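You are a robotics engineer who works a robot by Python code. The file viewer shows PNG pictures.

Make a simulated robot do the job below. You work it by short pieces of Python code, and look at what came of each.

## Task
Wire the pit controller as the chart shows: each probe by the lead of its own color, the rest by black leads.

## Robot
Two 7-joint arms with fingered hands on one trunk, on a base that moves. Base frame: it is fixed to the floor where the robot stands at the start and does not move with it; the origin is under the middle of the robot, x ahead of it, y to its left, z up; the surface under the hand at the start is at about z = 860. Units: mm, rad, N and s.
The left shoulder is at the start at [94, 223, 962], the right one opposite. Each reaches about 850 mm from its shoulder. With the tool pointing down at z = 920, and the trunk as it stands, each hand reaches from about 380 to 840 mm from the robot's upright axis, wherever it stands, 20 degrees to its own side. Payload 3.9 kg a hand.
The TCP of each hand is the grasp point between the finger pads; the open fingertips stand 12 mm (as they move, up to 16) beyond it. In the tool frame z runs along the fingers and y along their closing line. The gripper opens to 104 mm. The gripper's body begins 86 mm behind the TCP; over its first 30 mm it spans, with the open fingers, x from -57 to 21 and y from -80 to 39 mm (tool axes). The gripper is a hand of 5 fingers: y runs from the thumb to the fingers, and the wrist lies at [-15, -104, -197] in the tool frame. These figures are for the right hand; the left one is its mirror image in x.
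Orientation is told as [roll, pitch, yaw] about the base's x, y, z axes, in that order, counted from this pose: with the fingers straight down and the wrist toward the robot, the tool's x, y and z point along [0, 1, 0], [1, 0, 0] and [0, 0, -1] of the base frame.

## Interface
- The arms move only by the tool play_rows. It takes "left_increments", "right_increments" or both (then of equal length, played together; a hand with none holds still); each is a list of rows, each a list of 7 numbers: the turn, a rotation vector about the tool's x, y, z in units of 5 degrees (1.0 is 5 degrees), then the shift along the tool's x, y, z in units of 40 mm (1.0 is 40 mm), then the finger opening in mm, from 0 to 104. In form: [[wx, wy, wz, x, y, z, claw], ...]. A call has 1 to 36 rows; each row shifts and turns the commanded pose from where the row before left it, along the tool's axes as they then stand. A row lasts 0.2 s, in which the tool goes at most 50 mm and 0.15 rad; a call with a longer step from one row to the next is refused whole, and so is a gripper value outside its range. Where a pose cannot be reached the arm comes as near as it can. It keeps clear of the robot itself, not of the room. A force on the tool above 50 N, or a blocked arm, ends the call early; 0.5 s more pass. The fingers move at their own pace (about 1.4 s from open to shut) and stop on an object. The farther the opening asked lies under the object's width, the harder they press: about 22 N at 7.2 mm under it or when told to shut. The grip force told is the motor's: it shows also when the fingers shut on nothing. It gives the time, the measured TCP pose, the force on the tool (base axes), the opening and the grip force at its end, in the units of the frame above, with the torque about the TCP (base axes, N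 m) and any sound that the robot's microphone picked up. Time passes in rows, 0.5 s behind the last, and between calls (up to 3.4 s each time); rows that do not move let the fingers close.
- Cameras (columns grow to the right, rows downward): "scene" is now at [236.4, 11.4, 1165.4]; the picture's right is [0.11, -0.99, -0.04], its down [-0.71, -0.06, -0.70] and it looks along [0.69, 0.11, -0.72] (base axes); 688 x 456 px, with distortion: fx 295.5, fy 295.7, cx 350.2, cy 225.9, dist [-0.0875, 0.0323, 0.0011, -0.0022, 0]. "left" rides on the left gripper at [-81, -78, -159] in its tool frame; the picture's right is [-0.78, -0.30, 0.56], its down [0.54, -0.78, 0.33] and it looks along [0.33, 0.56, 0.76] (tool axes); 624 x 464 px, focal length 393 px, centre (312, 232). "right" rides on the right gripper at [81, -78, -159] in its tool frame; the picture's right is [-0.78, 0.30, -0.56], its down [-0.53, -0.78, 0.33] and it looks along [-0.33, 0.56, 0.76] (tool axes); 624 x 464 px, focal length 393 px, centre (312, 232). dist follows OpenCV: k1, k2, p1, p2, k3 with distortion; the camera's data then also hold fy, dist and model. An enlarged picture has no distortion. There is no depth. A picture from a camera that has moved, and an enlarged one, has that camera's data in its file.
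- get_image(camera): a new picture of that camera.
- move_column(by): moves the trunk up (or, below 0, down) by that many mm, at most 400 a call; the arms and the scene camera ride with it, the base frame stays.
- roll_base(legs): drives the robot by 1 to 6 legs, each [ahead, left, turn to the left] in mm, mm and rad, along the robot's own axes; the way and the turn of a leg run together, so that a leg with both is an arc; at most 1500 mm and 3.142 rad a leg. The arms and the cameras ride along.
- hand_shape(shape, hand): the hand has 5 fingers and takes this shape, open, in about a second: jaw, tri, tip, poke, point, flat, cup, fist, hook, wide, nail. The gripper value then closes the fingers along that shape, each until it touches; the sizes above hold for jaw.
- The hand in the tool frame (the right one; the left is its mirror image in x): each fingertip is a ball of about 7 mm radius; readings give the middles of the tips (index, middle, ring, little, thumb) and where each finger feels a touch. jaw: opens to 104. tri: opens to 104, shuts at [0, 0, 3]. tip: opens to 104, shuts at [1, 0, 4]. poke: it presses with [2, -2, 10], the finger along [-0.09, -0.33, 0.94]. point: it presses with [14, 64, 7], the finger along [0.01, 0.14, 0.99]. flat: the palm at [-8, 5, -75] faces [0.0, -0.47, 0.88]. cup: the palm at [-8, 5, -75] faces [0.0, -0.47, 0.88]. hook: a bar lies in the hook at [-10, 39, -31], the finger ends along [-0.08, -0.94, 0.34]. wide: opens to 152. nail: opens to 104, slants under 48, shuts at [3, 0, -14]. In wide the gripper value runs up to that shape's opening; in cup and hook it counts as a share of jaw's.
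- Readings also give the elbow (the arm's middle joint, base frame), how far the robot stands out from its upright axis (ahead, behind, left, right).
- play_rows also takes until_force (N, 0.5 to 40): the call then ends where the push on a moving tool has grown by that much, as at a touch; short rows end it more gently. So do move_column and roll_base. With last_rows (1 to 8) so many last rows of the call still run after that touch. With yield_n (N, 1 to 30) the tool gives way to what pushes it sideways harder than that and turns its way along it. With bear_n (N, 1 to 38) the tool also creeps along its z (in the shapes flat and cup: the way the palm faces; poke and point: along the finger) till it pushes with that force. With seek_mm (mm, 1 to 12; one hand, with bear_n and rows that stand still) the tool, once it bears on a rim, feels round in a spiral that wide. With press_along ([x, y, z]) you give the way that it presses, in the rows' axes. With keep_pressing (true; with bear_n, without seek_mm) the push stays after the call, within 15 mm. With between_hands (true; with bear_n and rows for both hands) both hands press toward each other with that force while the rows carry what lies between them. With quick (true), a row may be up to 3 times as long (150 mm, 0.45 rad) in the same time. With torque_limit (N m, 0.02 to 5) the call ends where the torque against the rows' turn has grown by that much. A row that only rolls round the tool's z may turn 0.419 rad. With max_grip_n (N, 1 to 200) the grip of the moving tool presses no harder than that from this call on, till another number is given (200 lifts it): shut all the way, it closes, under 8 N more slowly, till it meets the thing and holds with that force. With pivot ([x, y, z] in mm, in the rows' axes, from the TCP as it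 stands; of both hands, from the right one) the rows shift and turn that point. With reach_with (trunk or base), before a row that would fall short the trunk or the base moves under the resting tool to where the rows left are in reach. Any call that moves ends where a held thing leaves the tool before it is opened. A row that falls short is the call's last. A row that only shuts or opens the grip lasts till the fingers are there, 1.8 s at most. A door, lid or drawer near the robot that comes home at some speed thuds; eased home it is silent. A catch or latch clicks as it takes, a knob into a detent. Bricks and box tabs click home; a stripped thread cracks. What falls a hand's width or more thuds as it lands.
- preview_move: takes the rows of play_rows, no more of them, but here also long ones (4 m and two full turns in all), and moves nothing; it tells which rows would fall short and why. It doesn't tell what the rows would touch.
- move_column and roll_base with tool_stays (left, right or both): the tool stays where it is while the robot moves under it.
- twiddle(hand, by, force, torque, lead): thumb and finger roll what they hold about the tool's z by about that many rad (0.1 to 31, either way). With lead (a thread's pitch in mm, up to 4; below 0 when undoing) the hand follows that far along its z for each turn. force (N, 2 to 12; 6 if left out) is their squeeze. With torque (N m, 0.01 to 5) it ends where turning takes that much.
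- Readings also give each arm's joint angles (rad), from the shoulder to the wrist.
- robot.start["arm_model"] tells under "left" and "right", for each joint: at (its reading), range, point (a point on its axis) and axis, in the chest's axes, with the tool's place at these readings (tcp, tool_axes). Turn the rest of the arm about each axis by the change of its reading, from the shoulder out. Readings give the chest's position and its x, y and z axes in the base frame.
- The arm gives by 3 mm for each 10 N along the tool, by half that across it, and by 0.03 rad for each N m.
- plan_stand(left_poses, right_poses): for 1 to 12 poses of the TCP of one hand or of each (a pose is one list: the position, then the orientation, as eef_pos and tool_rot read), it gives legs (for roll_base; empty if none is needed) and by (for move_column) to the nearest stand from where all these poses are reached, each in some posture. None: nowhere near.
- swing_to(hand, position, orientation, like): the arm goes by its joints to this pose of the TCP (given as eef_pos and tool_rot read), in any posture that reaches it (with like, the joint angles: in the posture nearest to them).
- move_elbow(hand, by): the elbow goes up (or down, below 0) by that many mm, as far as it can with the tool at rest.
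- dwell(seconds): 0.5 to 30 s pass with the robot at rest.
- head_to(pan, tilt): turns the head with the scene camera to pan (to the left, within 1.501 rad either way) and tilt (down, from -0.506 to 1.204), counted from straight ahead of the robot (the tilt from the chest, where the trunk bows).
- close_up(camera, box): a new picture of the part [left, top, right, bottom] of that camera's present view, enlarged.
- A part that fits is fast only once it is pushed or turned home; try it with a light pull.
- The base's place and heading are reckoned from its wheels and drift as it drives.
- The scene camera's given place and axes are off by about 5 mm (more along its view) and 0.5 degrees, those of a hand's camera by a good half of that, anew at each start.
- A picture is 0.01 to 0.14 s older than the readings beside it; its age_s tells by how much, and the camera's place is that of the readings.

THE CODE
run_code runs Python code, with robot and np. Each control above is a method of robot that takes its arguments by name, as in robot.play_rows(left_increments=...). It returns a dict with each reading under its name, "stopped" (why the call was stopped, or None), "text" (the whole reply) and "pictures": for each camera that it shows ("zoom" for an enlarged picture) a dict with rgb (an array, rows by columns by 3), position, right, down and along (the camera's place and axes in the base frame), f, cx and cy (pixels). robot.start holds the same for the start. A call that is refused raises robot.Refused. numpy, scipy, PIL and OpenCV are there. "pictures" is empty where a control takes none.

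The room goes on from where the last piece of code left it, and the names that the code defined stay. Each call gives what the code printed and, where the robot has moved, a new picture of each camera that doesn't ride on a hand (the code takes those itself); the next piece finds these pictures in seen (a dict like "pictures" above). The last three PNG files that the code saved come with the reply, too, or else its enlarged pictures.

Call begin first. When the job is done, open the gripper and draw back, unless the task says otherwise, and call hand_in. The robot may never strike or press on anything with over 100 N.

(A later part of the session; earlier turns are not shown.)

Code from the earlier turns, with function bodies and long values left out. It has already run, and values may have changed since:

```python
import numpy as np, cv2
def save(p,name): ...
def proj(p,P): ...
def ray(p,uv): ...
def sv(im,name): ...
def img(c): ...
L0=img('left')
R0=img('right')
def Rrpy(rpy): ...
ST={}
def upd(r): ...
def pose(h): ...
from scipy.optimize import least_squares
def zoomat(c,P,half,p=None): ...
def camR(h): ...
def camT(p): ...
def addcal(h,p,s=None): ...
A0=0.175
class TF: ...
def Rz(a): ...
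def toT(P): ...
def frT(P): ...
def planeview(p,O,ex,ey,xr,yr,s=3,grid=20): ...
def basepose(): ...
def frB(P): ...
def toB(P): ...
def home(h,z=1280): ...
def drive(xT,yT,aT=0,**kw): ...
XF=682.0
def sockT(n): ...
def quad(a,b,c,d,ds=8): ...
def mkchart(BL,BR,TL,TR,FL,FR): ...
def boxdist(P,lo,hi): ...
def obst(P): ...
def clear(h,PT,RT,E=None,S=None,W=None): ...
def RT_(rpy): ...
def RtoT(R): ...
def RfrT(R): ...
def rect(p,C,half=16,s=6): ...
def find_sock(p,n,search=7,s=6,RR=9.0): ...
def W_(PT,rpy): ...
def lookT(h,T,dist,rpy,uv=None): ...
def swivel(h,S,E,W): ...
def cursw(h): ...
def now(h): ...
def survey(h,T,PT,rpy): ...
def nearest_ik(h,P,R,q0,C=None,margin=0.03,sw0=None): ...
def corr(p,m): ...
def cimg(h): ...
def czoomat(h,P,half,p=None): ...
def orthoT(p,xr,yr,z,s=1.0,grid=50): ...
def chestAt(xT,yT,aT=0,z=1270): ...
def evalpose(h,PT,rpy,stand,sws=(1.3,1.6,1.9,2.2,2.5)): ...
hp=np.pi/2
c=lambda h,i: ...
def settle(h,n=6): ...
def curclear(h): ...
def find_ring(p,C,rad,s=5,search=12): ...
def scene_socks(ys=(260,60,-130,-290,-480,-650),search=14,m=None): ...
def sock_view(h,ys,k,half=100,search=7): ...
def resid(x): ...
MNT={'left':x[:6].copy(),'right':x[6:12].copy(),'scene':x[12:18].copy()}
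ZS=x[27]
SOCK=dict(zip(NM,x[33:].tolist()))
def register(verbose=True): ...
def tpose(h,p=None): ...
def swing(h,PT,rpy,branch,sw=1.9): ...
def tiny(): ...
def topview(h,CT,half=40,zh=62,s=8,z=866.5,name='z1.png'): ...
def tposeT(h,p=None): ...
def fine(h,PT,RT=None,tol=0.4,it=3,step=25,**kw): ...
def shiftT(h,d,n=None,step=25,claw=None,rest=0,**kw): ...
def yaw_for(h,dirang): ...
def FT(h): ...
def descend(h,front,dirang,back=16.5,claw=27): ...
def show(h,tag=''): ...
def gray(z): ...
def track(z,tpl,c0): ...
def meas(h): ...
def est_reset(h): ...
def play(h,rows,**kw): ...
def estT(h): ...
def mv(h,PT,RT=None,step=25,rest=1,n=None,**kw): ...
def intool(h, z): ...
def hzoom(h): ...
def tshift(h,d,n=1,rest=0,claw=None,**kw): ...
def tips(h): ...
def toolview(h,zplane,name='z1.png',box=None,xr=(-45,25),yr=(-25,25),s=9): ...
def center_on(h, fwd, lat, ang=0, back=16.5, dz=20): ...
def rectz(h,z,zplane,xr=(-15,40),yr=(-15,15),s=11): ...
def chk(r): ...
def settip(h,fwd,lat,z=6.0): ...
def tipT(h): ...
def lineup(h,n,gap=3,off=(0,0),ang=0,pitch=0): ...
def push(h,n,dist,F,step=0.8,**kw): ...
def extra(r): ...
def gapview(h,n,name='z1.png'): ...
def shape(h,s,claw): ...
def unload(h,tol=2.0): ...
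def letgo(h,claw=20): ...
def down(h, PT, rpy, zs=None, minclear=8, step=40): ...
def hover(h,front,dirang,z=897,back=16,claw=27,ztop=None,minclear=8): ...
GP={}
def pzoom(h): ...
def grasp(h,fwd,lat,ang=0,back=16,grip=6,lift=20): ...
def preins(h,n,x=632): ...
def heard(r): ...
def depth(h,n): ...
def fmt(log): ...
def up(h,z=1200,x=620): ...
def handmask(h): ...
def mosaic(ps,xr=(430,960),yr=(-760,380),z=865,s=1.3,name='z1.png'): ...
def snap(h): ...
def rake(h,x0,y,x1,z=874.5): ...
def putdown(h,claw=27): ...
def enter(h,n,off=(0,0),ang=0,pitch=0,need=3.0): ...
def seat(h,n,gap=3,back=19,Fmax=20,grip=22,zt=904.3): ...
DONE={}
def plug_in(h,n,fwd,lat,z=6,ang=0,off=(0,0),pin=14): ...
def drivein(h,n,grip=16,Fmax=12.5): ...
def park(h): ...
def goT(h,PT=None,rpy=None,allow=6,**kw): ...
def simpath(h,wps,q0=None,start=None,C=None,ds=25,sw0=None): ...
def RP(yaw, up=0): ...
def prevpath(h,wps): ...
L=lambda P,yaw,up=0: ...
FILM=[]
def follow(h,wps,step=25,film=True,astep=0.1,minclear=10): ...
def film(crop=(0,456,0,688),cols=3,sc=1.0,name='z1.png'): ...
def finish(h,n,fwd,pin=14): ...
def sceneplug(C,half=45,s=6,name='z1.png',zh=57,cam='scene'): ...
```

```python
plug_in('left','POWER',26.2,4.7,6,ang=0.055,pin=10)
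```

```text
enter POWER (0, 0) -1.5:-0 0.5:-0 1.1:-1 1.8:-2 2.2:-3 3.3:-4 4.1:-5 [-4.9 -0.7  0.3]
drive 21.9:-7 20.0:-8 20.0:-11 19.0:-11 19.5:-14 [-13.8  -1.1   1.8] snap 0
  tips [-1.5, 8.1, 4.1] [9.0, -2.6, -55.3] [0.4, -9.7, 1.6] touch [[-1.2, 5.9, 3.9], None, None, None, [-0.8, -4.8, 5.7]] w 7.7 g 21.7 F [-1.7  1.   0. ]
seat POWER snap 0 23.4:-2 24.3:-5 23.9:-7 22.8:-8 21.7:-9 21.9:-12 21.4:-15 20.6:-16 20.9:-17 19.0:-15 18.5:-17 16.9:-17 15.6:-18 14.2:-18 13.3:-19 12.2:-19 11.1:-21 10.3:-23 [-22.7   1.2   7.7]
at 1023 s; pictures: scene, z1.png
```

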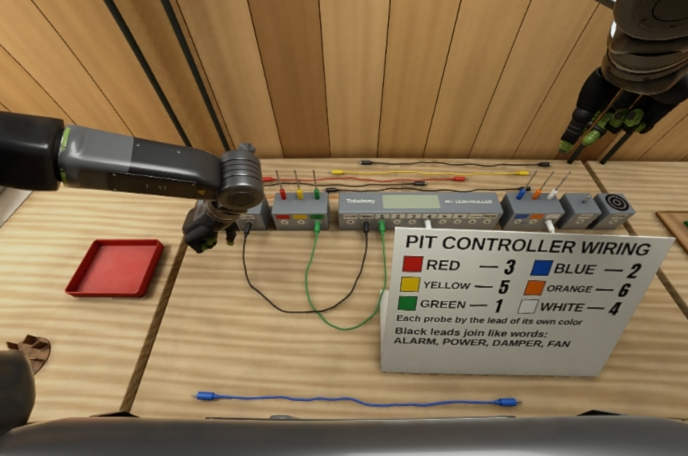

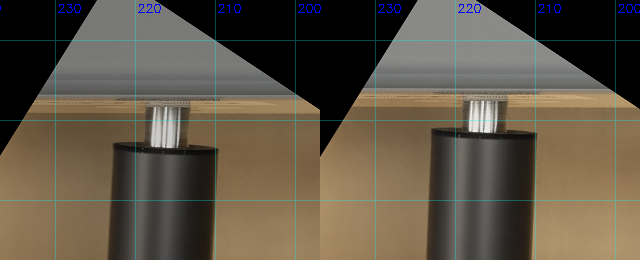

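```python
def pushloop(h,Fmax,dmin,step=1.4,nmax=22,wig=0.0):
    log=[]; sn=0; F=FT(h)
    for i in range(nmax):
        cy=np.clip(0.22*F[1],-0.8,0.8)+wig*(1 if i%2 else -1)*(0.5 if i==0 else 1); cz=np.clip(0.25*F[2],-0.8,0.8)
        r=shiftT(h,[step if F[0]>-Fmax else 0.2,cy,cz],n=2,rest=2); F=FT(h); P=toT(meas(h)[0]); log.append('%.1f:%.0f,%.0f,%.0f'%(XF-P[0],*F))
        if sn: sn+=1
        if heard(r): sn=max(sn,1)
        if sn>2 or r['stopped'] or (F[0]<-Fmax and not wig) or (XF-P[0]<dmin and not sn): break
    print('  push',' '.join(log),'snap',sn); return XF-P[0],sn
def drivein(h,n,grip=16,Fmax=14):
    tshift(h,[0,0,0],n=2,claw=0,max_grip_n=grip); return pushloop(h,Fmax,17.5,step=1.6)
def seat(h,n,gap=3,back=20,Fmax=20,grip=40,zt=904.3,wig=0):
    sg=1 if h=='left' else -1; R=Rrpy([0,0,sg*hp]); y=SOCK[n]+sg*0.7; x=XF-gap-back
    goT(h,[625,y,965],R,quiet=True,minclear=3); shape(h,'tip',20)
    goT(h,[x,y,930],R,quiet=True,minclear=-3); mv(h,[x,y,920],R)
    r=mv(h,[x,y,zt],R,step=3,until_force=4)
    if r['stopped']: print('seat: stopped on the way down',estT(h)[0]); tips(h); return -1
    tshift(h,[0,0,0],n=2,claw=0,max_grip_n=grip); tips(h)
    return pushloop(h,Fmax,12,wig=wig)[1]
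s=seat('left','POWER',gap=4,back=23,Fmax=22); tips('left'); letgo('left'); im,p=gapview('left','POWER',None); sv(im,'z1.png')
```

```text
tips [-1.0, 9.3, 3.9] [9.4, -1.8, -58.0] [-0.4, -9.4, 2.8] touch [[-1.6, 7.7, 3.3], None, None, None, [0.1, -4.8, 4.5]] w 6.1 g 22.0 F [-0.8  0.   1.3]
  >> ['heard: snap']
  push 26.6:-2,-1,0 26.6:-3,-0,1 25.8:-6,-1,1 24.9:-8,-1,2 24.8:-10,-0,2 25.6:-11,-1,2 24.6:-14,-0,1 21.8:-11,0,0 21.5:-14,-0,2 21.3:-16,-1,2 snap 3
  tips [-1.0, 9.3, 3.9] [9.4, -1.8, -58.0] [1.0, -9.2, 3.1] touch [[-0.8, 6.7, 5.0], None, None, None, [1.6, -5.5, 4.9]] w 5.4 g 21.7 F [-15.6  -0.5   1.7]
at 1048 s; pictures: scene, z1.png
```

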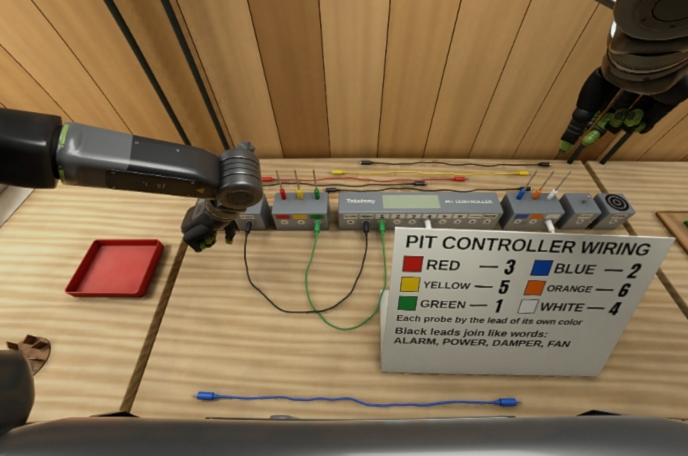

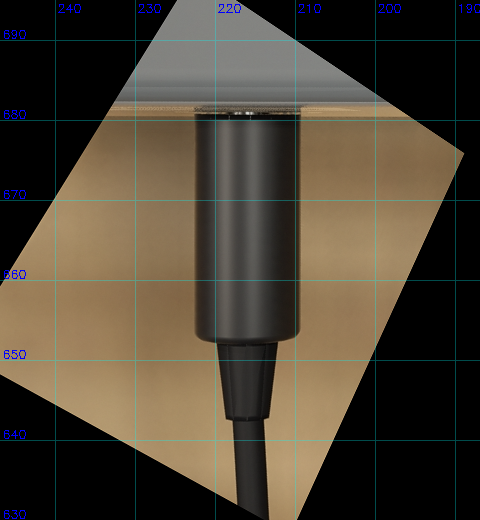

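```python
goT('left',[600,230,1060],[0,0,hp],quiet=True); shape('left','tri',27); park('left')
a_=A0+0.0077; e1=Rz(a_)[:,0]; e2=Rz(a_)[:,1]; best=[]
for X in range(950,1060,4):
    ims=[planeview(corr(p,MNT[h]),e1*X+np.array([2,0,0]),e2,np.array([0,0,1.]),(-60,160),(900,1050),s=1,grid=0).astype(float).mean((0,2)) for h,p in (('left',L0),('right',R0))]
    ims=[v-np.convolve(v,np.ones(21)/21,'same') for v in ims]; best.append((round(np.corrcoef(ims[0][15:-15],ims[1][15:-15])[0,1],2),X))
print(sorted(best)[::-1][:4])
for st in [(230,0,0),(230,-20,0.25),(230,-50,0.4)]: evalpose('right',[926,-69,872],[0,0,0],st,sws=(1.6,1.9,2.2))
for st in [(230,0,0),(230,-20,0.25),(230,-20,0.4)]: evalpose('right',[885,8,872],[0,0,0],st,sws=(1.6,1.9,2.2))
for st in [(230,0,0),(230,-20,0.25)]: evalpose('right',[660,92,905],[0,0,-hp],st,sws=(1.6,1.9,2.2))
tiny()
```

```text
[(np.float64(0.89), 958), (np.float64(0.57), 954), (np.float64(0.39), 962), (np.float64(0.03), 1018)]
right [926, -69, 872] [0 0 0] (230, 0, 0) reach 631
   sw 1.6 [[0.21, 1.24, -0.66, 0.56], [0.21, -1.9, 0.66, -2.59]] {'chart': (-12.7, 'upper'), 'wall': (12.0, 'h2')}
   sw 1.9 [[0.21, 1.49, -0.63, 0.57], [0.21, -1.65, 0.63, -2.58]] {'chart': (-9.8, 'upper'), 'wall': (12.0, 'h2')}
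   sw 2.2 [[0.21, 1.84, -0.59, 0.56], [0.21, -1.3, 0.59, -2.58]] {'chart': (-6.3, 'upper'), 'wall': (12.0, 'h2')}
right [926, -69, 872] [0 0 0] (230, -20, 0.25) reach 583
   sw 1.6 [[0.91, 0.86, -0.84, 1.1], [0.91, -2.28, 0.84, -2.04]] {'chart': (12.0, 'upper'), 'wall': (12.0, 'h2')}
   sw 1.9 [[0.91, 1.02, -0.74, 1.2], [0.91, -2.12, 0.74, -1.94]] {'chart': (33.1, 'upper'), 'wall': (12.0, 'h2')}
   sw 2.2 [[0.91, 1.19, -0.63, 1.29], [0.91, -1.95, 0.63, -1.85]] {'wall': (12.0, 'h2')}
right [926, -69, 872] [0 0 0] (230, -50, 0.4) reach 560
   sw 1.6 [[1.09, 0.76, -0.92, 1.24], [1.09, -2.38, 0.92, -1.9]] {'chart': (20.7, 'upper'), 'wall': (12.0, 'h2')}
   sw 1.9 [[1.09, 0.91, -0.82, 1.37], [1.09, -2.23, 0.82, -1.78]] {'wall': (12.0, 'h2')}
   sw 2.2 [[1.09, 1.09, -0.66, 1.51], [1.09, -2.05, 0.66, -1.63]] {'wall': (12.0, 'h2')}
right [885, 8, 872] [0 0 0] (230, 0, 0) reach 616
   sw 1.6 [[0.57, 0.94, -0.8, 1.0], [0.57, -2.2, 0.8, -2.14]] {'chart': (-10.4, 'upper')}
   sw 1.9 [[0.57, 1.15, -0.74, 1.05], [0.57, -1.99, 0.74, -2.09]] {'chart': (5.1, 'upper')}
   sw 2.2 [[0.57, 1.46, -0.64, 1.09], [0.57, -1.69, 0.64, -2.05]] {'chart': (23.1, 'upper')}
right [885, 8, 872] [0 0 0] (230, -20, 0.25) reach 572
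   sw 1.6 [[1.0, 0.77, -0.96, 1.3], [1.0, -2.38, 0.96, -1.85]] {'chart': (10.2, 'upper')}
   sw 1.9 [[1.0, 0.93, -0.86, 1.4], [1.0, -2.21, 0.86, -1.74]] {'chart': (33.4, 'upper')}
   sw 2.2 [[1.0, 1.14, -0.72, 1.53], [1.0, -2.0, 0.72, -1.61]] {}
right [885, 8, 872] [0 0 0] (230, -20, 0.4) reach 541
   sw 1.6 [[1.21, 0.71, -1.03, 1.41], [1.21, -2.44, 1.03, -1.73]] {'chart': (21.9, 'upper')}
   sw 1.9 [[1.21, 0.84, -0.92, 1.55], [1.21, -2.3, 0.92, -1.59]] {}
   sw 2.2 [[1.21, 1.02, -0.76, 1.71], [1.21, -2.13, 0.76, -1.43]] {}
right [660, 92, 905] [0, 0, -1.5707963267948966] (230, 0, 0) unreachable
right [660, 92, 905] [ 0.    0.   -1.57] (230, -20, 0.25) reach 580
   sw 1.6 [[0.94, 1.38, -1.92, 2.97], [0.94, -1.76, 1.92, -0.18]] {'chart': (16.6, 'upper'), 'box': (4.0, 'h3'), 'needle': (37.5, 'h23')}
   sw 1.9 [[0.94, -1.53, 1.79, -0.17]] {'box': (4.0, 'h3'), 'needle': (37.5, 'h23')}
   sw 2.2 [[0.94, 1.84, -1.67, 2.96], [0.94, -1.3, 1.67, -0.18]] {'box': (4.0, 'h3'), 'needle': (37.5, 'h23')}
at 1056 s; pictures: scene, t.png
```

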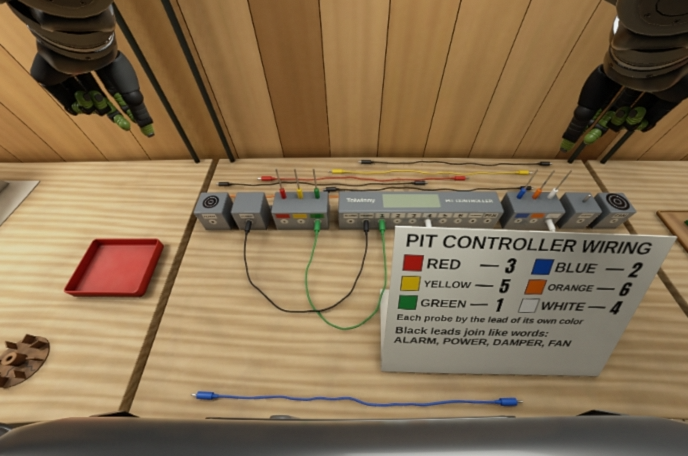

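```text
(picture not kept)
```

```python
XW=955
def register(verbose=True):
    aT=basepose()[1]-TF.a
    if abs(ST['head pan, tilt'][0]+aT)>0.03 or abs(ST['head pan, tilt'][1]-0.95)>0.02: upd(robot.head_to(pan=float(-aT),tilt=0.95))
    upd(robot.dwell(seconds=0.7))
    yb=toT(basepose()[0])[1]
    p=img('scene'); ys=[y for y in (260,60,-130,-290,-480,-650) if 60<proj(p,frT([XF,y,ZS]))[0]<630]
    sc=[s for s in scene_socks(ys,search=14,m=MNT['scene']) if s[1] not in DONE]
    if len(set(s[1] for s in sc))<2: print('registration failed',len(sc)); return False
    def f(v):
        out=[]
        for z,n,o in sc:
            q=corr(z,MNT['scene']); X=Rz(TF.a+v[2]*1e-3)@(sockT(n)-[XF,yb,0])+frT([XF,yb,0])+[v[0],v[1],0]
            d=ray(q,o['uv']); w=X-q['position']; e=w-d*(d@w); out+=[e@q['right'],e@q['down']]
        return np.r_[out,v[2]*0.02]
    s=least_squares(f,np.zeros(3),loss='soft_l1',f_scale=0.3); v=s.x
    c=frT([XF,yb,0])+[v[0],v[1],0]; TF.a+=v[2]*1e-3; TF.o=c-Rz(TF.a)@[XF,yb,0]
    if verbose: print('reg n=%d shift %s rms %.2f base %s'%(len(sc),v,np.sqrt((s.fun[:-1]**2).mean()),toT(basepose()[0]).round(0)))
    return True
DONE.update(c4=1,white=1,POWER=1)
drive(225,-40,0.38,until_force=15); register(); now('left'); now('right')
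goT('right',[800,-60,1200],[0,0,-0.2])
goT('right',[870,8,1100],[0,0,0])
upd(robot.dwell(seconds=0.5)); p=cimg('right'); sv(orthoT(p,(760,960),(-120,260),865.7,2.8),'z1.png')
```

```text
base T [217.16 -38.69   0.  ] 0.385 stop None []
reg n=17 shift [-0.07 -1.61 -3.39] rms 0.11 base [218. -39.   0.]
left T [ 484.1  391.6 1232.5] rpy [0.003, 0.001, 1.39] F [-0.2  0.5  0.7] w 27.6 g 0.0 sw 1.90 q [ 2.44  0.88 -2.1   2.03 -1.61  1.78 -1.2 ] {}
right T [ 683.6 -173.2 1230.2] rpy [0.004, 0.004, -0.618] F [-0.3  0.7  0.4] w 26.2 g 0.1 sw 1.93 q [ 2.54  0.9  -2.16  2.13 -1.56  1.77 -1.14] {}
right T [ 799.7  -61.  1200.5] rpy [-0.003, -0.005, -0.2] F [-0.9  0.  -0.7] w 26.2 g 0.0 sw 2.01 q [ 2.25  0.66 -2.11  1.71 -1.72  1.39 -1.58] {}
right T [ 870.2   11.2 1101.2] rpy [0.002, 0.004, 0.001] F [-0.2 -0.5  0.3] w 26.2 g 0.2 sw 2.06 q [ 1.96  0.48 -2.12  1.38 -1.81  1.09 -1.76] {'wall': (37.7, 'h2')}
at 1067 s; pictures: scene, z1.png
```

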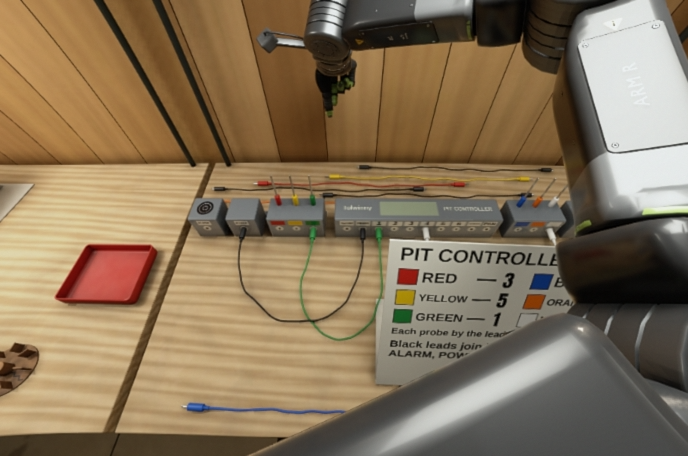

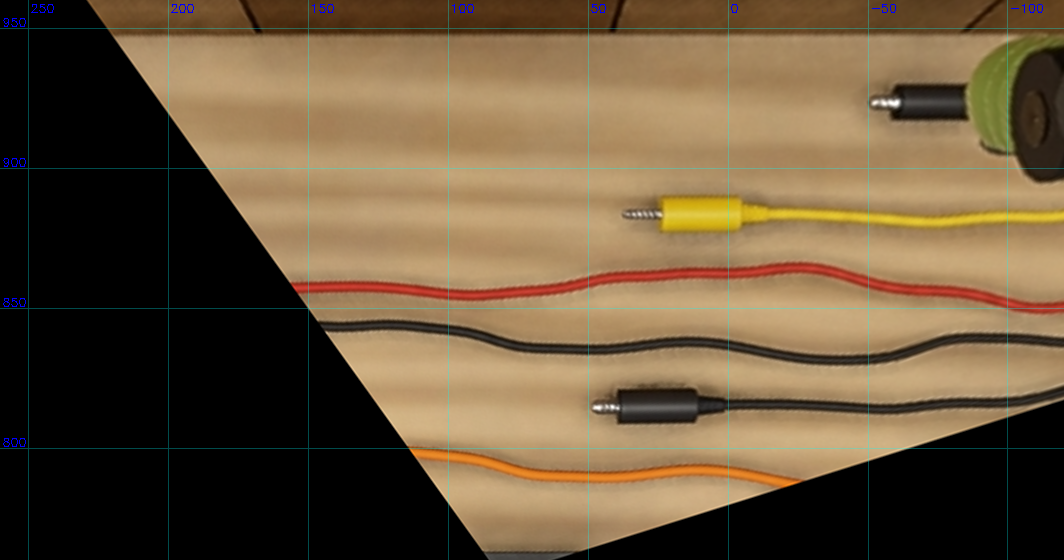

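```python
hover('right',[889,24],hp,claw=24)
Rr=lambda P,yaw,up=0:W_(P,RP(yaw,up)('right'))
wps=[Rr([880,0,960],0),Rr([850,-50,1200],-0.6,0.3),Rr([850,-100,1400],-1.2,0.9),Rr([860,-120,1560],-hp,1.4),Rr([700,-100,1560],-1.4,1.4)]
for i in range(len(wps)): print(i,simpath('right',wps[:i+1]))
print(prevpath('right',wps))
```

```text
right T [889.9   8.5 896.5] rpy [0.003, 0.002, -0.003] F [0.  0.  0.3] w 23.8 g 0.1 sw 2.09 q [ 1.53  0.38 -2.15  1.11 -2.1   0.83 -1.59] {'chart': (67.6, 'upper'), 'needle': (59.6, 'h23'), 'table': (36.4, 'h0'), 'wall': (18.0, 'h3')}
0 {'ok': True, 'jump': 0.06, 'q2': 0.45, 'q': array([ 1.69,  0.45, -2.19,  1.28, -2.03,  0.9 , -1.6 ]), 'sw': 2.11, 'dsw': 0.02, 'worst': {'chart': (77.3, 'upper'), 'needle': (67.6, 'h23'), 'table': (57.6, 'h0'), 'wall': (21.3, 'h3')}}
1 {'ok': True, 'jump': 0.07, 'q2': 0.61, 'q': array([ 2.23,  0.61, -2.19,  1.61, -1.76,  1.3 , -1.11]), 'sw': 2.08, 'dsw': 0.02, 'worst': {'chart': (77.3, 'upper'), 'needle': (67.6, 'h23'), 'table': (57.6, 'h0'), 'wall': (21.3, 'h3')}}
2 {'ok': True, 'jump': 0.09, 'q2': 0.64, 'q': array([ 2.52,  0.61, -2.15,  1.65, -1.89,  1.6 , -0.45]), 'sw': 2.08, 'dsw': 0.02, 'worst': {'chart': (77.3, 'upper'), 'needle': (67.6, 'h23'), 'table': (57.6, 'h0'), 'wall': (21.3, 'h3')}}
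3 {'ok': True, 'jump': 0.09, 'q2': 0.64, 'q': array([ 2.49,  0.44, -2.04,  1.35, -2.26,  1.84, -0.26]), 'sw': 2.11, 'dsw': 0.03, 'worst': {'chart': (77.3, 'upper'), 'needle': (67.6, 'h23'), 'table': (57.6, 'h0'), 'wall': (21.3, 'h3'), 'lamp': (36.7, 'h23')}}
4 {'ok': True, 'jump': 0.1, 'q2': 0.64, 'q': array([ 2.87,  0.47, -2.06,  1.85, -1.89,  1.94, -0.06]), 'sw': 2.41, 'dsw': 0.32, 'worst': {'chart': (77.3, 'upper'), 'needle': (67.6, 'h23'), 'table': (57.6, 'h0'), 'wall': (21.3, 'h3'), 'lamp': (36.7, 'h23')}}
every row is in reach
at 1072 s; pictures: scene, z1.png
```

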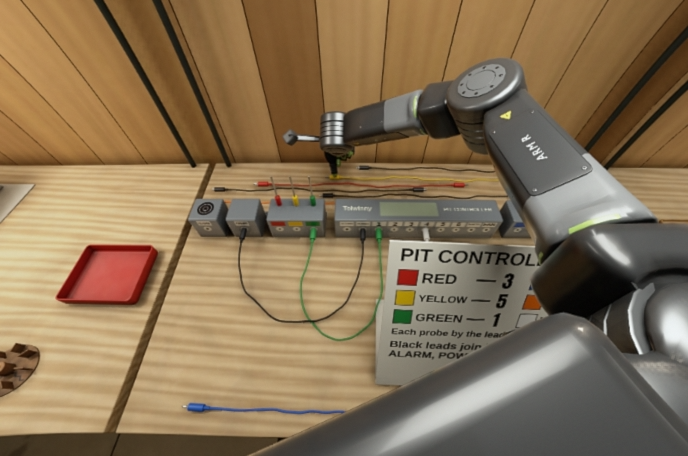

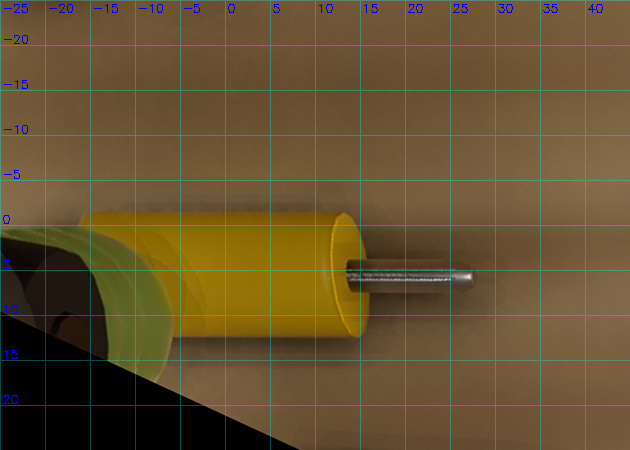

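```python
wps=[Rr([882,0,960],0),Rr([875,-50,1200],-0.4,0.4),Rr([875,-110,1400],-1.1,1.0),Rr([875,-140,1560],-hp,1.4)]
print(simpath('right',wps))
grasp('right',13.7,-1.4,0.0)
follow('right',wps,step=22)
upd(robot.dwell(seconds=1.5)); FILM.append(img('scene')['rgb'])
film((0,300,150,620),cols=3)
```

```text
{'ok': True, 'jump': 0.11, 'q2': 0.71, 'q': array([ 2.48,  0.48, -2.05,  1.33, -2.29,  1.8 , -0.28]), 'sw': 2.07, 'dsw': 0.03, 'worst': {'chart': (77.2, 'upper'), 'needle': (68.1, 'h23'), 'table': (57.6, 'h0'), 'wall': (20.7, 'h3'), 'lamp': (36.7, 'h23')}}
touch z 871.9
  tips [9.5, 18.8, 4.6] [-9.0, 19.6, 4.8] [-1.2, -19.8, 3.0] touch [None, None, None, None, [3.2, -23.0, 11.9]] w 24.2 g 0.1 F [-0.8 -0.6  3.3]
  tips [9.9, 9.0, 3.5] [-7.8, 9.5, 4.4] [0.3, -13.3, 2.4] touch [[7.7, 4.7, 5.3], [-9.3, 4.8, 3.6], None, None, [0.8, -8.8, 6.1]] w 5.8 g 6.0 F [-0.4  0.8  3.5]
  tips [9.9, 9.0, 3.5] [-7.8, 9.5, 4.4] [0.3, -13.3, 2.4] touch [[8.7, 4.3, 5.1], [-9.1, 5.2, 4.8], None, None, [0.4, -6.9, 4.2]] w 5.6 g 6.5 F [ 0.2 -0.3 -0.3]
  at [880.  -1. 961.] F [-0.1  0.1  1. ] w 5.6 tz [(9.2, 6.1), (-9.3, 5.0), None, None, (0.2, 3.9)] q [ 1.7  0.5 -2.1  1.3 -2.1  0.9 -1.6]
  at [ 875.  -49. 1199.] F [-0.2 -0.4  0. ] w 5.6 tz [(8.6, 5.3), (-8.9, 4.0), None, None, (0.3, 4.1)] q [ 2.   0.8 -1.9  1.6 -1.9  1.2 -1.3]
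  at [ 874. -110. 1400.] F [ 1.7 -1.  -0.3] w 5.6 tz [(8.6, 4.7), (-9.5, 4.9), None, None, (1.4, 4.5)] q [ 2.3  0.8 -1.9  1.7 -2.2  1.6 -0.5]
  at [ 876. -140. 1560.] F [ 0.2 -0.  -0.5] w 5.6 tz [(8.8, 5.4), (-9.4, 5.5), None, None, (1.3, 4.2)] q [ 2.5  0.5 -2.   1.3 -2.3  1.8 -0.3]
at 1092 s; pictures: scene, z1.png
```

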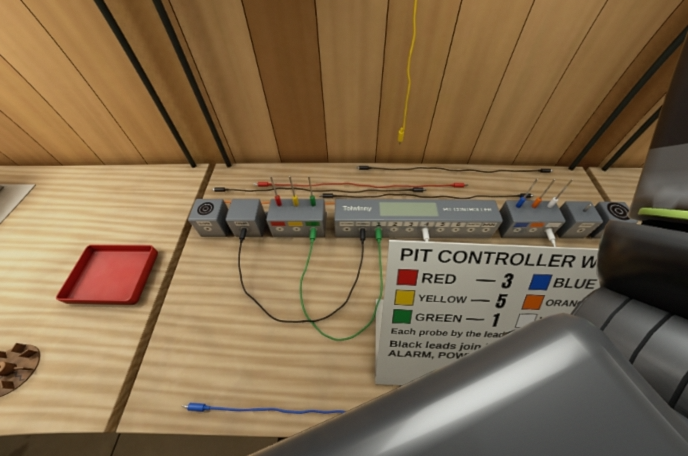

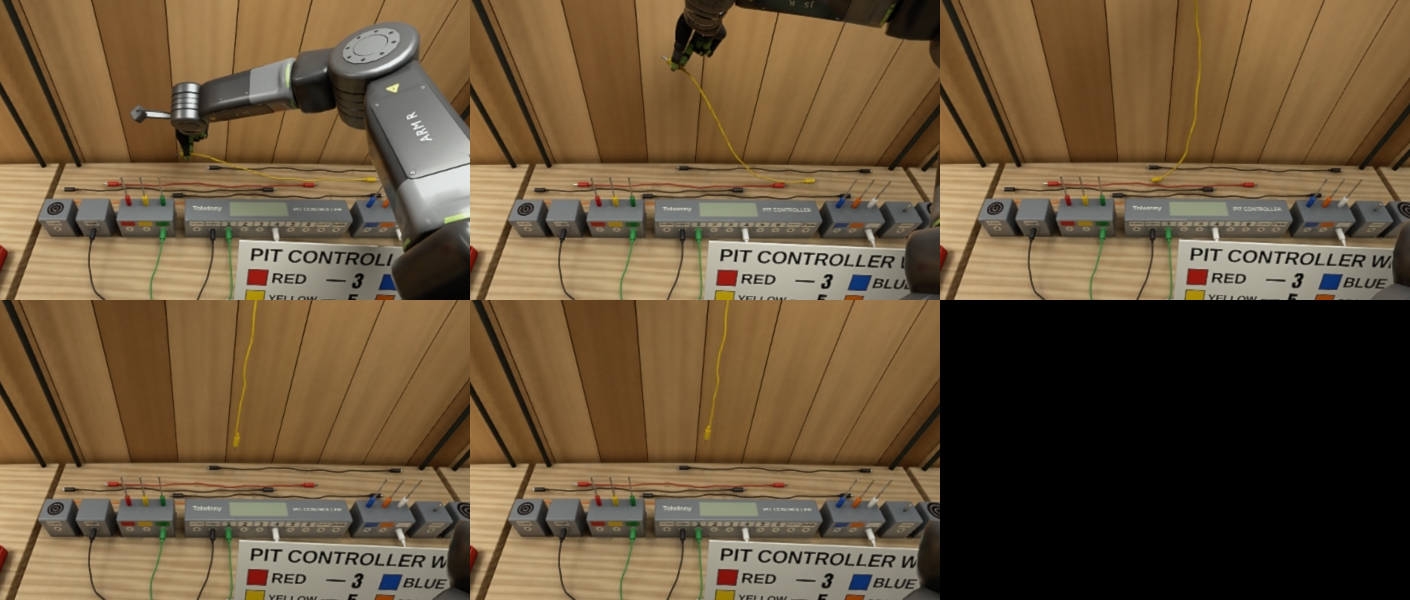

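```python
drive(-50,-39,0.38); now('right')
follow('right',[Rr([540,150,1540],-1.3,1.3)],step=15,film=False)
drive(10,60,0.6,tool_stays='right'); now('right')
lay=[Rr([410,305,1500],-1.2,1.2),Rr([470,255,1410],-1.3,1.0),Rr([550,185,1280],-1.45,0.7),Rr([600,130,1130],-hp,0.3)]
for i in range(len(lay)): print(i,simpath('right',lay[:i+1]))
print(prevpath('right',lay)); tips('right'); tiny()
```

```text
base T [-52.77 -40.21   0.  ] 0.381 stop None []
right T [ 604.  -143.1 1561.6] rpy [1.406, -0.002, -1.577] F [-0.4  0.6  0.5] w 5.1 g 6.2 sw 2.02 q [ 2.46  0.49 -2.    1.34 -2.33  1.83 -0.3 ] {'lamp': (65.6, 'h23')}
  at [ 540.  151. 1539.] F [ 0.3 -0.1 -0.5] w 6.3 tz [(9.1, 4.4), (-7.7, 5.9), None, None, (0.5, 3.6)] q [ 2.3 -0.2 -1.8  0.7 -2.2  1.8 -0.4]
base T [10.24 61.8   0.  ] 0.593 stop None []
right T [ 539.9  146.1 1540. ] rpy [1.295, -0.004, -1.302] F [-0.6 -0.4  0.7] w 4.8 g 6.2 sw 2.33 q [ 2.64  0.34 -2.02  1.57 -1.95  2.01 -0.13] {}
0 {'ok': True, 'jump': 0.11, 'q2': 0.26, 'q': array([ 2.69, -0.19, -2.06,  1.23, -1.54,  1.95, -0.05]), 'sw': 2.77, 'dsw': 0.44, 'worst': {}}
1 {'ok': True, 'jump': 0.11, 'q2': 0.26, 'q': array([ 2.55, -0.02, -2.11,  1.42, -1.49,  1.95,  0.04]), 'sw': 2.59, 'dsw': 0.44, 'worst': {}}
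2 {'ok': True, 'jump': 0.11, 'q2': 0.26, 'q': array([ 2.31,  0.21, -2.17,  1.49, -1.49,  1.93,  0.05]), 'sw': 2.33, 'dsw': 0.44, 'worst': {}}
3 {'ok': True, 'jump': 0.11, 'q2': 0.31, 'q': array([ 2.09,  0.31, -2.36,  1.31, -1.32,  1.75, -0.16]), 'sw': 2.34, 'dsw': 0.44, 'worst': {}}
every row is in reach
  tips [9.4, 9.0, 5.0] [-8.5, 10.8, 4.7] [0.8, -11.5, 2.6] touch [[9.5, 5.0, 6.6], [-9.1, 5.1, 7.3], None, None, [0.5, -7.6, 4.6]] w 4.8 g 6.2 F [-0.6 -0.4  0.7]
at 1110 s; pictures: scene, t.png
```

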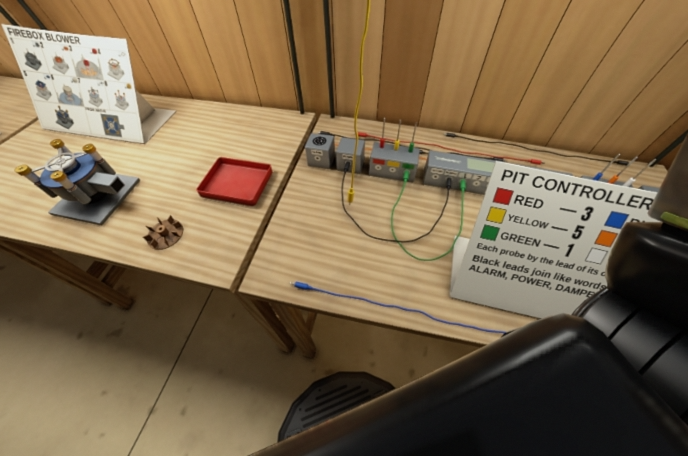

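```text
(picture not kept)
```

```python
follow('right',lay[:1],step=18,film=False); upd(robot.dwell(seconds=0.7))
follow('right',lay[1:],step=22)
drive(215,-30,0.38,tool_stays='right'); register(); tips('right')
follow('right',[Rr([625,92,1000],-hp,0)],step=25,film=False)
film((60,400,120,560),cols=3,name='z2.png',sc=0.8)
preins('right','yellow')
```

```text
at [ 410.  307. 1500.] F [ 0.1  0.1 -0.2] w 4.2 tz [(9.0, 7.3), (-9.5, 6.2), None, None, (0.7, 5.5)] q [ 2.6 -0.2 -2.   1.2 -1.6  2.  -0. ]
  at [ 471.  255. 1408.] F [ 0.1  0.4 -0.5] w 7.2 tz [(7.3, 5.8), (-8.9, 6.0), None, None, (0.6, 4.9)] q [ 2.6 -0.  -2.1  1.4 -1.5  2.   0.1]
  at [ 551.  183. 1281.] F [-0.2  0.3  0.9] w 7.2 tz [(8.1, 6.2), (-9.1, 4.8), None, None, (0.3, 4.4)] q [ 2.4  0.2 -2.2  1.5 -1.4  1.9  0.1]
  at [ 598.  132. 1129.] F [-0.1  0.1 -0.1] w 5.8 tz [(10.0, 6.0), (-9.6, 5.4), None, None, (0.1, 5.0)] q [ 2.1  0.3 -2.3  1.3 -1.4  1.8 -0.1]
base T [217.21 -32.77   0.  ] 0.386 stop None []
reg n=13 shift [-1.36 -1.84 -1.87] rms 0.12 base [219. -32.   0.]
  tips [8.8, 8.0, 3.7] [-8.4, 8.9, 3.4] [0.8, -12.2, 3.3] touch [[8.0, 4.0, 5.8], [-8.5, 4.0, 6.3], None, None, [1.4, -5.7, 5.3]] w 4.7 g 6.4 F [-0.5 -0.4  0.7]
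  at [624.  91. 999.] F [ 0.  -0.4  0.1] w 5.6 tz [(8.4, 6.2), (-8.9, 4.7), None, None, (1.2, 4.6)] q [ 1.7 -0.  -2.   1.3 -1.3  1.8  0.1]
right T [631.4  89.4 906.6] rpy [0.0, 0.004, -1.568] F [-0.5 -0.1  0.1] w 4.7 g 6.3 sw 1.82 q [ 1.43 -0.02 -1.94  1.16 -1.55  1.82  0.02] {'chart': (46.0, 'upper'), 'box': (32.5, 'h3'), 'needle': (35.2, 'h23'), 'table': (46.5, 'h0')}
  tips [8.2, 7.6, 3.9] [-8.4, 8.9, 3.4] [-1.4, -12.2, 3.0] touch [[7.7, 2.9, 6.1], [-10.1, 4.7, 6.0], None, None, [1.0, -7.3, 6.2]] w 4.7 g 6.3 F [-0.5 -0.1  0.1]
at 1137 s; pictures: scene, z2.png, z1.png
```

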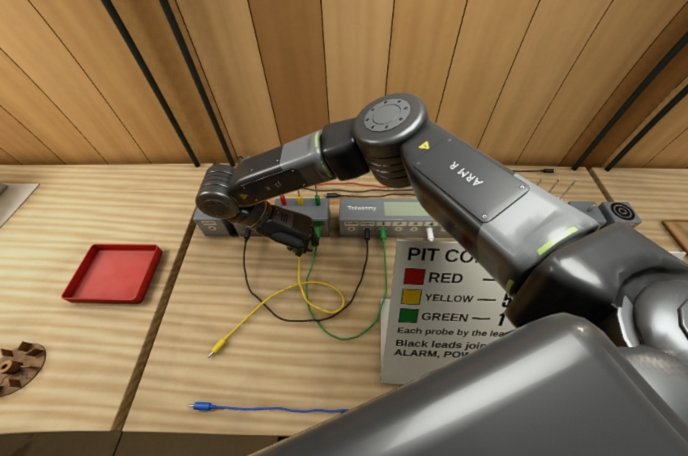

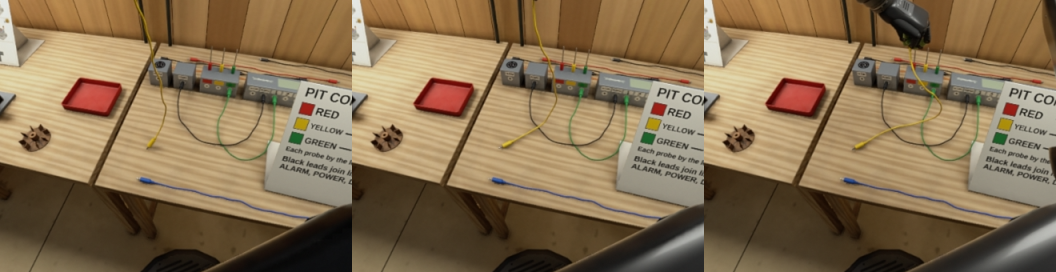

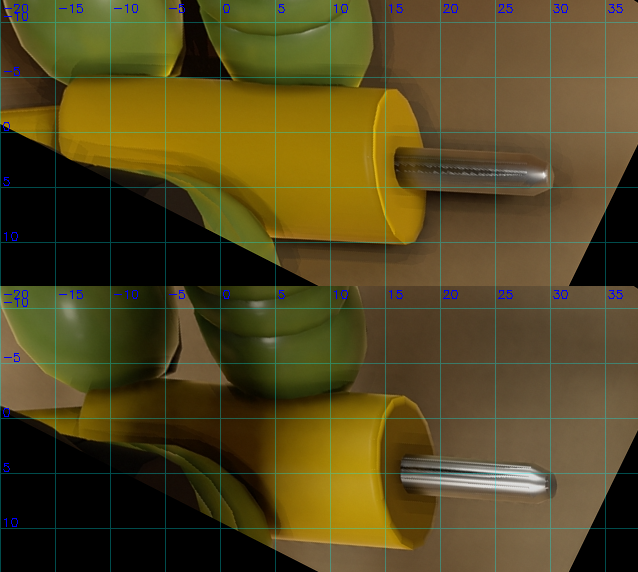

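```python
tshift('right',[0,0,0],n=1,claw=0,max_grip_n=5)
follow('right',[Rr([620,80,1100],-hp,0),Rr([620,-110,1060],-hp,0),Rr([622,-120,960],-hp,0),Rr([625,92,955],-hp,0)],step=30)
film((130,420,120,480),cols=4,name='z2.png',sc=0.8)
tshift('right',[0,0,0],n=1,claw=0,max_grip_n=6)
preins('right','yellow')
```

```text
at [ 620.   82. 1100.] F [ 0.3 -0.8  0.3] w 4.8 tz [(9.1, 5.4), (-9.2, 6.0), None, None, (-0.1, 5.1)] q [ 1.9  0.  -2.   1.4 -1.1  1.9  0. ]
  at [ 620. -111. 1059.] F [-0.1  0.1 -0.7] w 4.8 tz [(8.8, 5.7), (-9.1, 6.1), None, None, (0.4, 5.4)] q [ 2.   0.5 -2.2  2.  -1.3  1.7  0.1]
  at [ 622. -120.  960.] F [-0.5  0.2  0.6] w 4.8 tz [(8.5, 6.1), (-8.0, 6.3), None, None, (-0.3, 5.0)] q [ 1.8  0.5 -2.3  2.  -1.5  1.6  0.2]
  at [626.  90. 955.] F [-0.1  0.7  0.2] w 5.5 tz [(9.3, 6.2), (-9.3, 6.2), None, None, (0.5, 4.8)] q [ 1.6 -0.  -2.1  1.2 -1.3  1.8  0. ]
  >> ['stopped in row 3 (right hand): the held thing left the tool; the commanded pose is now the measured one']
STOPPED stopped in row 3 (right hand): the held thing left the tool; the commanded pose is now the measured one
Traceback (most recent call last):
  File "code95", line 6, in <module>
    preins('right','yellow')
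    ~~~~~~^^^^^^^^^^^^^^^^^^
  File "code57", line 15, in preins
    chk(goT(h,[x,SOCK[n]+sg*2.5,906],[0,0,sg*hp],step=15,quiet=True,minclear=3)); mv(h,[x,SOCK[n]+sg*2.5,906],Rrpy([0,0,sg*hp]),rest=2); now(h); tips(h)
    ~~~^^^^^^^^^^^^^^^^^^^^^^^^^^^^^^^^^^^^^^^^^^^^^^^^^^^^^^^^^^^^^^^^^^^^^^^^^
  File "code48", line 6, in chk
    if r['stopped']: raise RuntimeError(r['stopped'])
                     ^^^^^^^^^^^^^^^^^^^^^^^^^^^^^^^^
RuntimeError: stopped in row 3 (right hand): the held thing left the tool; the commanded pose is now the measured one
at 1148 s; pictures: scene, z2.png
```

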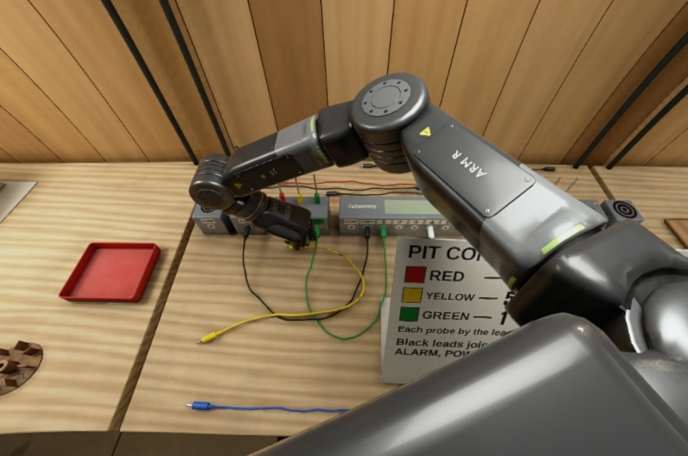

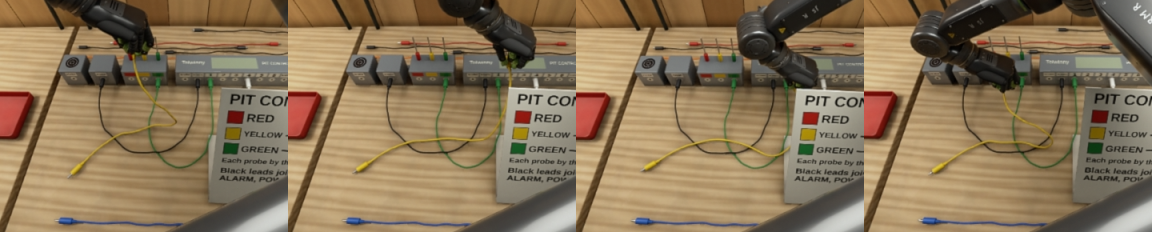

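```python
shiftT('right',[-5,0,60],step=15); tshift('right',[0,0,0],n=2,claw=27,max_grip_n=200)
goT('right',[620,40,1100],quiet=True)
goT('right',[640,-60,1200],[0,0,-0.8],quiet=True)
upd(robot.dwell(seconds=0.5))
p=img('scene'); z=zoomat('scene',frT([560,100,866]),110,corr(p,MNT['scene'])); save(z,'z1.png')
sceneplug([620,100],half=60,s=5,name='z2.png')
```

```text
at 1155 s; pictures: scene, z1.png, z2.png
```

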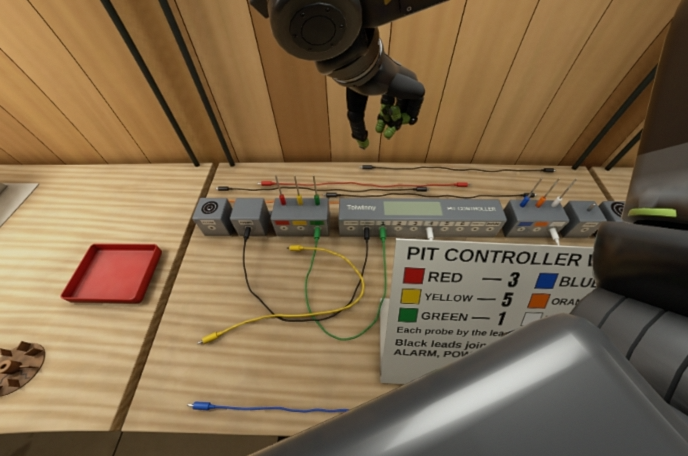

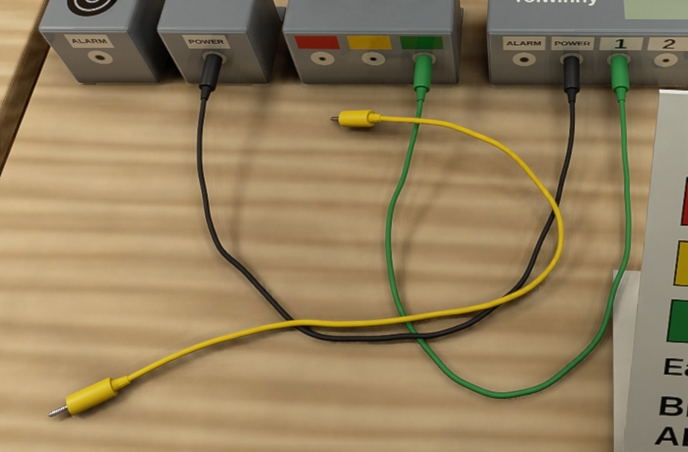

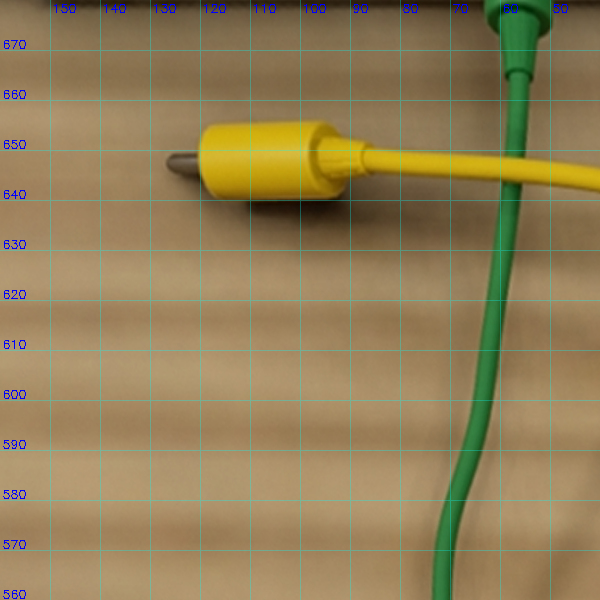

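```python
goT('right',[683,-173,1230],[0,0,-0.62],quiet=True)
drive(140,0,0,until_force=15); register()
sceneplug([425,255])
```

```text
base T [138.24   2.11   0.  ] 0.012 stop None []
reg n=6 shift [0.52 1.8  4.04] rms 0.21 base [137.   3.   0.]
at 1165 s; pictures: scene, z1.png
```

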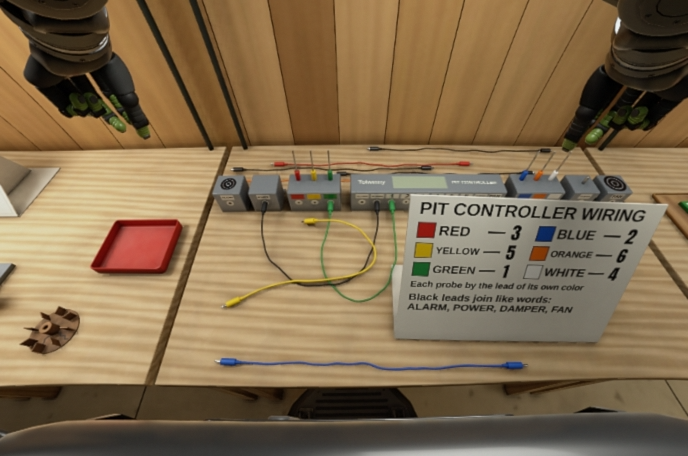

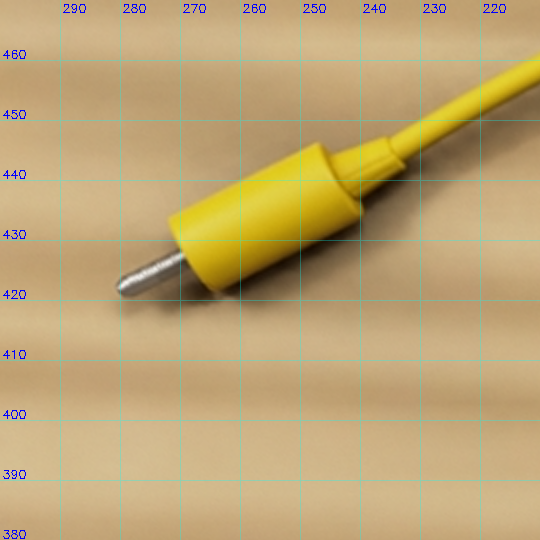

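```python
drive(-20,-20,0); register()
hover('left',[427.7,268],2.04,ztop=1050)
hang=[L([430,260,1000],3.3),L([440,230,1200],2.5,0.3),L([450,200,1380],1.9,0.8),L([430,180,1500],hp,1.1)]
lay=[L([385,175,1490],hp,1.1),L([415,115,1400],hp,1.0),L([460,60,1300],hp,0.7),L([500,20,1190],hp,0.3)]
print(simpath('left',hang+lay)); print(prevpath('left',hang+lay))
```

```text
base T [-19.64 -18.9    0.  ] 0.0 stop None []
reg n=6 shift [1.5  0.93 0.42] rms 0.23 base [-21. -19.   0.]
left T [435.7 255.7 896.2] rpy [-0.003, 0.0, -2.67] F [ 0.1 -1.5  0.9] w 27.6 g 0.1 sw 2.13 q [ 1.52  0.56 -2.17  0.98 -0.77  1.52  0.68] {'table': (36.2, 'h0')}
{'ok': True, 'jump': 0.11, 'q2': 0.58, 'q': array([ 2.06, -0.  , -1.94,  1.26, -1.5 ,  1.89, -0.38]), 'sw': 2.14, 'dsw': 0.26, 'worst': {'table': (56.9, 'h0')}}
every row is in reach
at 1177 s; pictures: scene, z1.png
```

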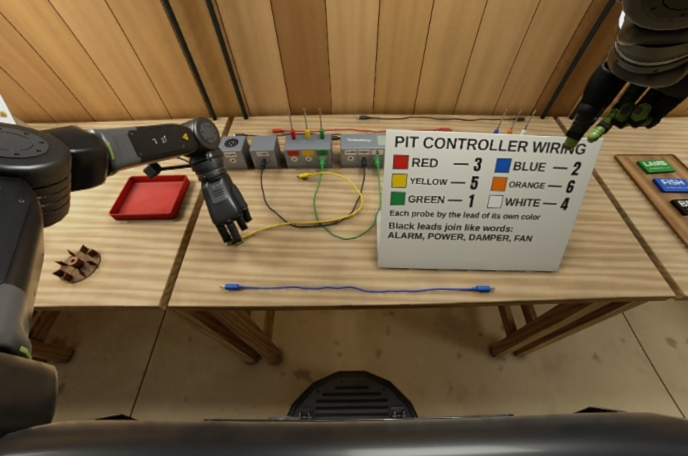

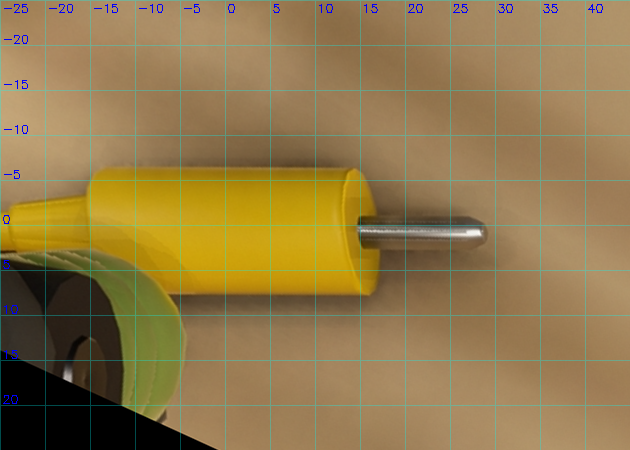

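```python
def grasp(h,fwd,lat,ang=0,back=16,grip=5,lift=20,bear=7):
    z=estT(h)[0][2]
    center_on(h,fwd,lat,ang,back=back,dz=z-877)
    r=tshift(h,[0,0,0],n=8,bear_n=bear); zt=estT(h)[0][2]; print('touch z %.1f'%zt,FT(h).round(1))
    if zt>876.5: tips(h); raise RuntimeError('fingers stand high')
    r=tshift(h,[0,0,0],n=4,claw=0,max_grip_n=grip,bear_n=bear)
    GP[h]=(pzoom(h),estT(h)[0][2])
    chk(shiftT(h,[0,0,lift],step=5,rest=1)); tips(h)
def follow(h,wps,step=25,film=True,astep=0.1,minclear=10):
    for P,R in wps:
        chk(goT(h,toT(P),RtoT(R),step=step,astep=astep,quiet=True,allow=25,minclear=minclear))
        if film: FILM.append(img('scene')['rgb'])
    t=ST.get(h+'_touch'); print('  at',toT(pose(h)[0]).round(0),'t',ST['time_s'],'tz',[x[2] for x in t if x] if t else None)
grasp('left',15,-1.3,0.005)
follow('left',hang,step=30,astep=0.12,film=False); follow('left',lay[:1],step=12); upd(robot.dwell(seconds=0.7))
follow('left',lay[1:],step=25)
drive(100,-150); drive(230,-300,tool_stays='left'); register(); FILM.append(img('scene')['rgb'])
follow('left',[L([625,-240,1050],hp,0)],step=30)
film((60,456,0,460),cols=3,name='z2.png',sc=0.7)
preins('left','c5')
```

```text
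touch z 872.8 [-1.2  0.4  5.2]
  tips [-8.4, 7.4, 4.6] [8.7, 8.3, 4.0] [-0.5, -14.8, 2.9] touch [[-7.8, 2.6, 3.9], [9.7, 3.6, 3.1], None, None, [-0.3, -9.9, 4.6]] w 6.8 g 5.1 F [ 0.9 -0.8 -0.3]
  at [ 429.  180. 1501.] t 1192.1 tz [5.0, 3.4, 5.1]
  at [ 385.  175. 1490.] t 1194.5 tz [4.7, 3.7, 5.9]
  at [ 502.   20. 1190.] t 1202.9 tz [5.4, 4.9, 5.0]
base T [ 100.08 -150.91    0.  ] -0.011 stop None []
base T [ 226.81 -294.44    0.  ] 0.007 stop None []
reg n=17 shift [-4.61  0.8  -2.1 ] rms 0.10 base [ 231. -297.    0.]
  at [ 625. -240. 1052.] t 1212.9 tz [4.9, 4.8, 5.2]
left T [ 631.9 -248.9  905. ] rpy [0.001, 0.006, 1.571] F [-0.7 -0.3  0.6] w 5.6 g 4.7 sw 2.03 q [ 1.58 -0.01 -2.13  1.48 -1.57  1.65 -0.09] {'chart': (61.2, 'fore'), 'box': (32.1, 'h3'), 'table': (44.8, 'h1')}
  tips [-9.5, 8.3, 4.4] [8.8, 8.0, 3.8] [-0.5, -15.0, 1.9] touch [[-9.2, 3.1, 5.3], [9.5, 2.7, 4.7], None, None, [-1.0, -9.4, 5.4]] w 5.6 g 4.7 F [-0.7 -0.3  0.6]
at 1217 s; pictures: scene, z2.png, z1.png
```

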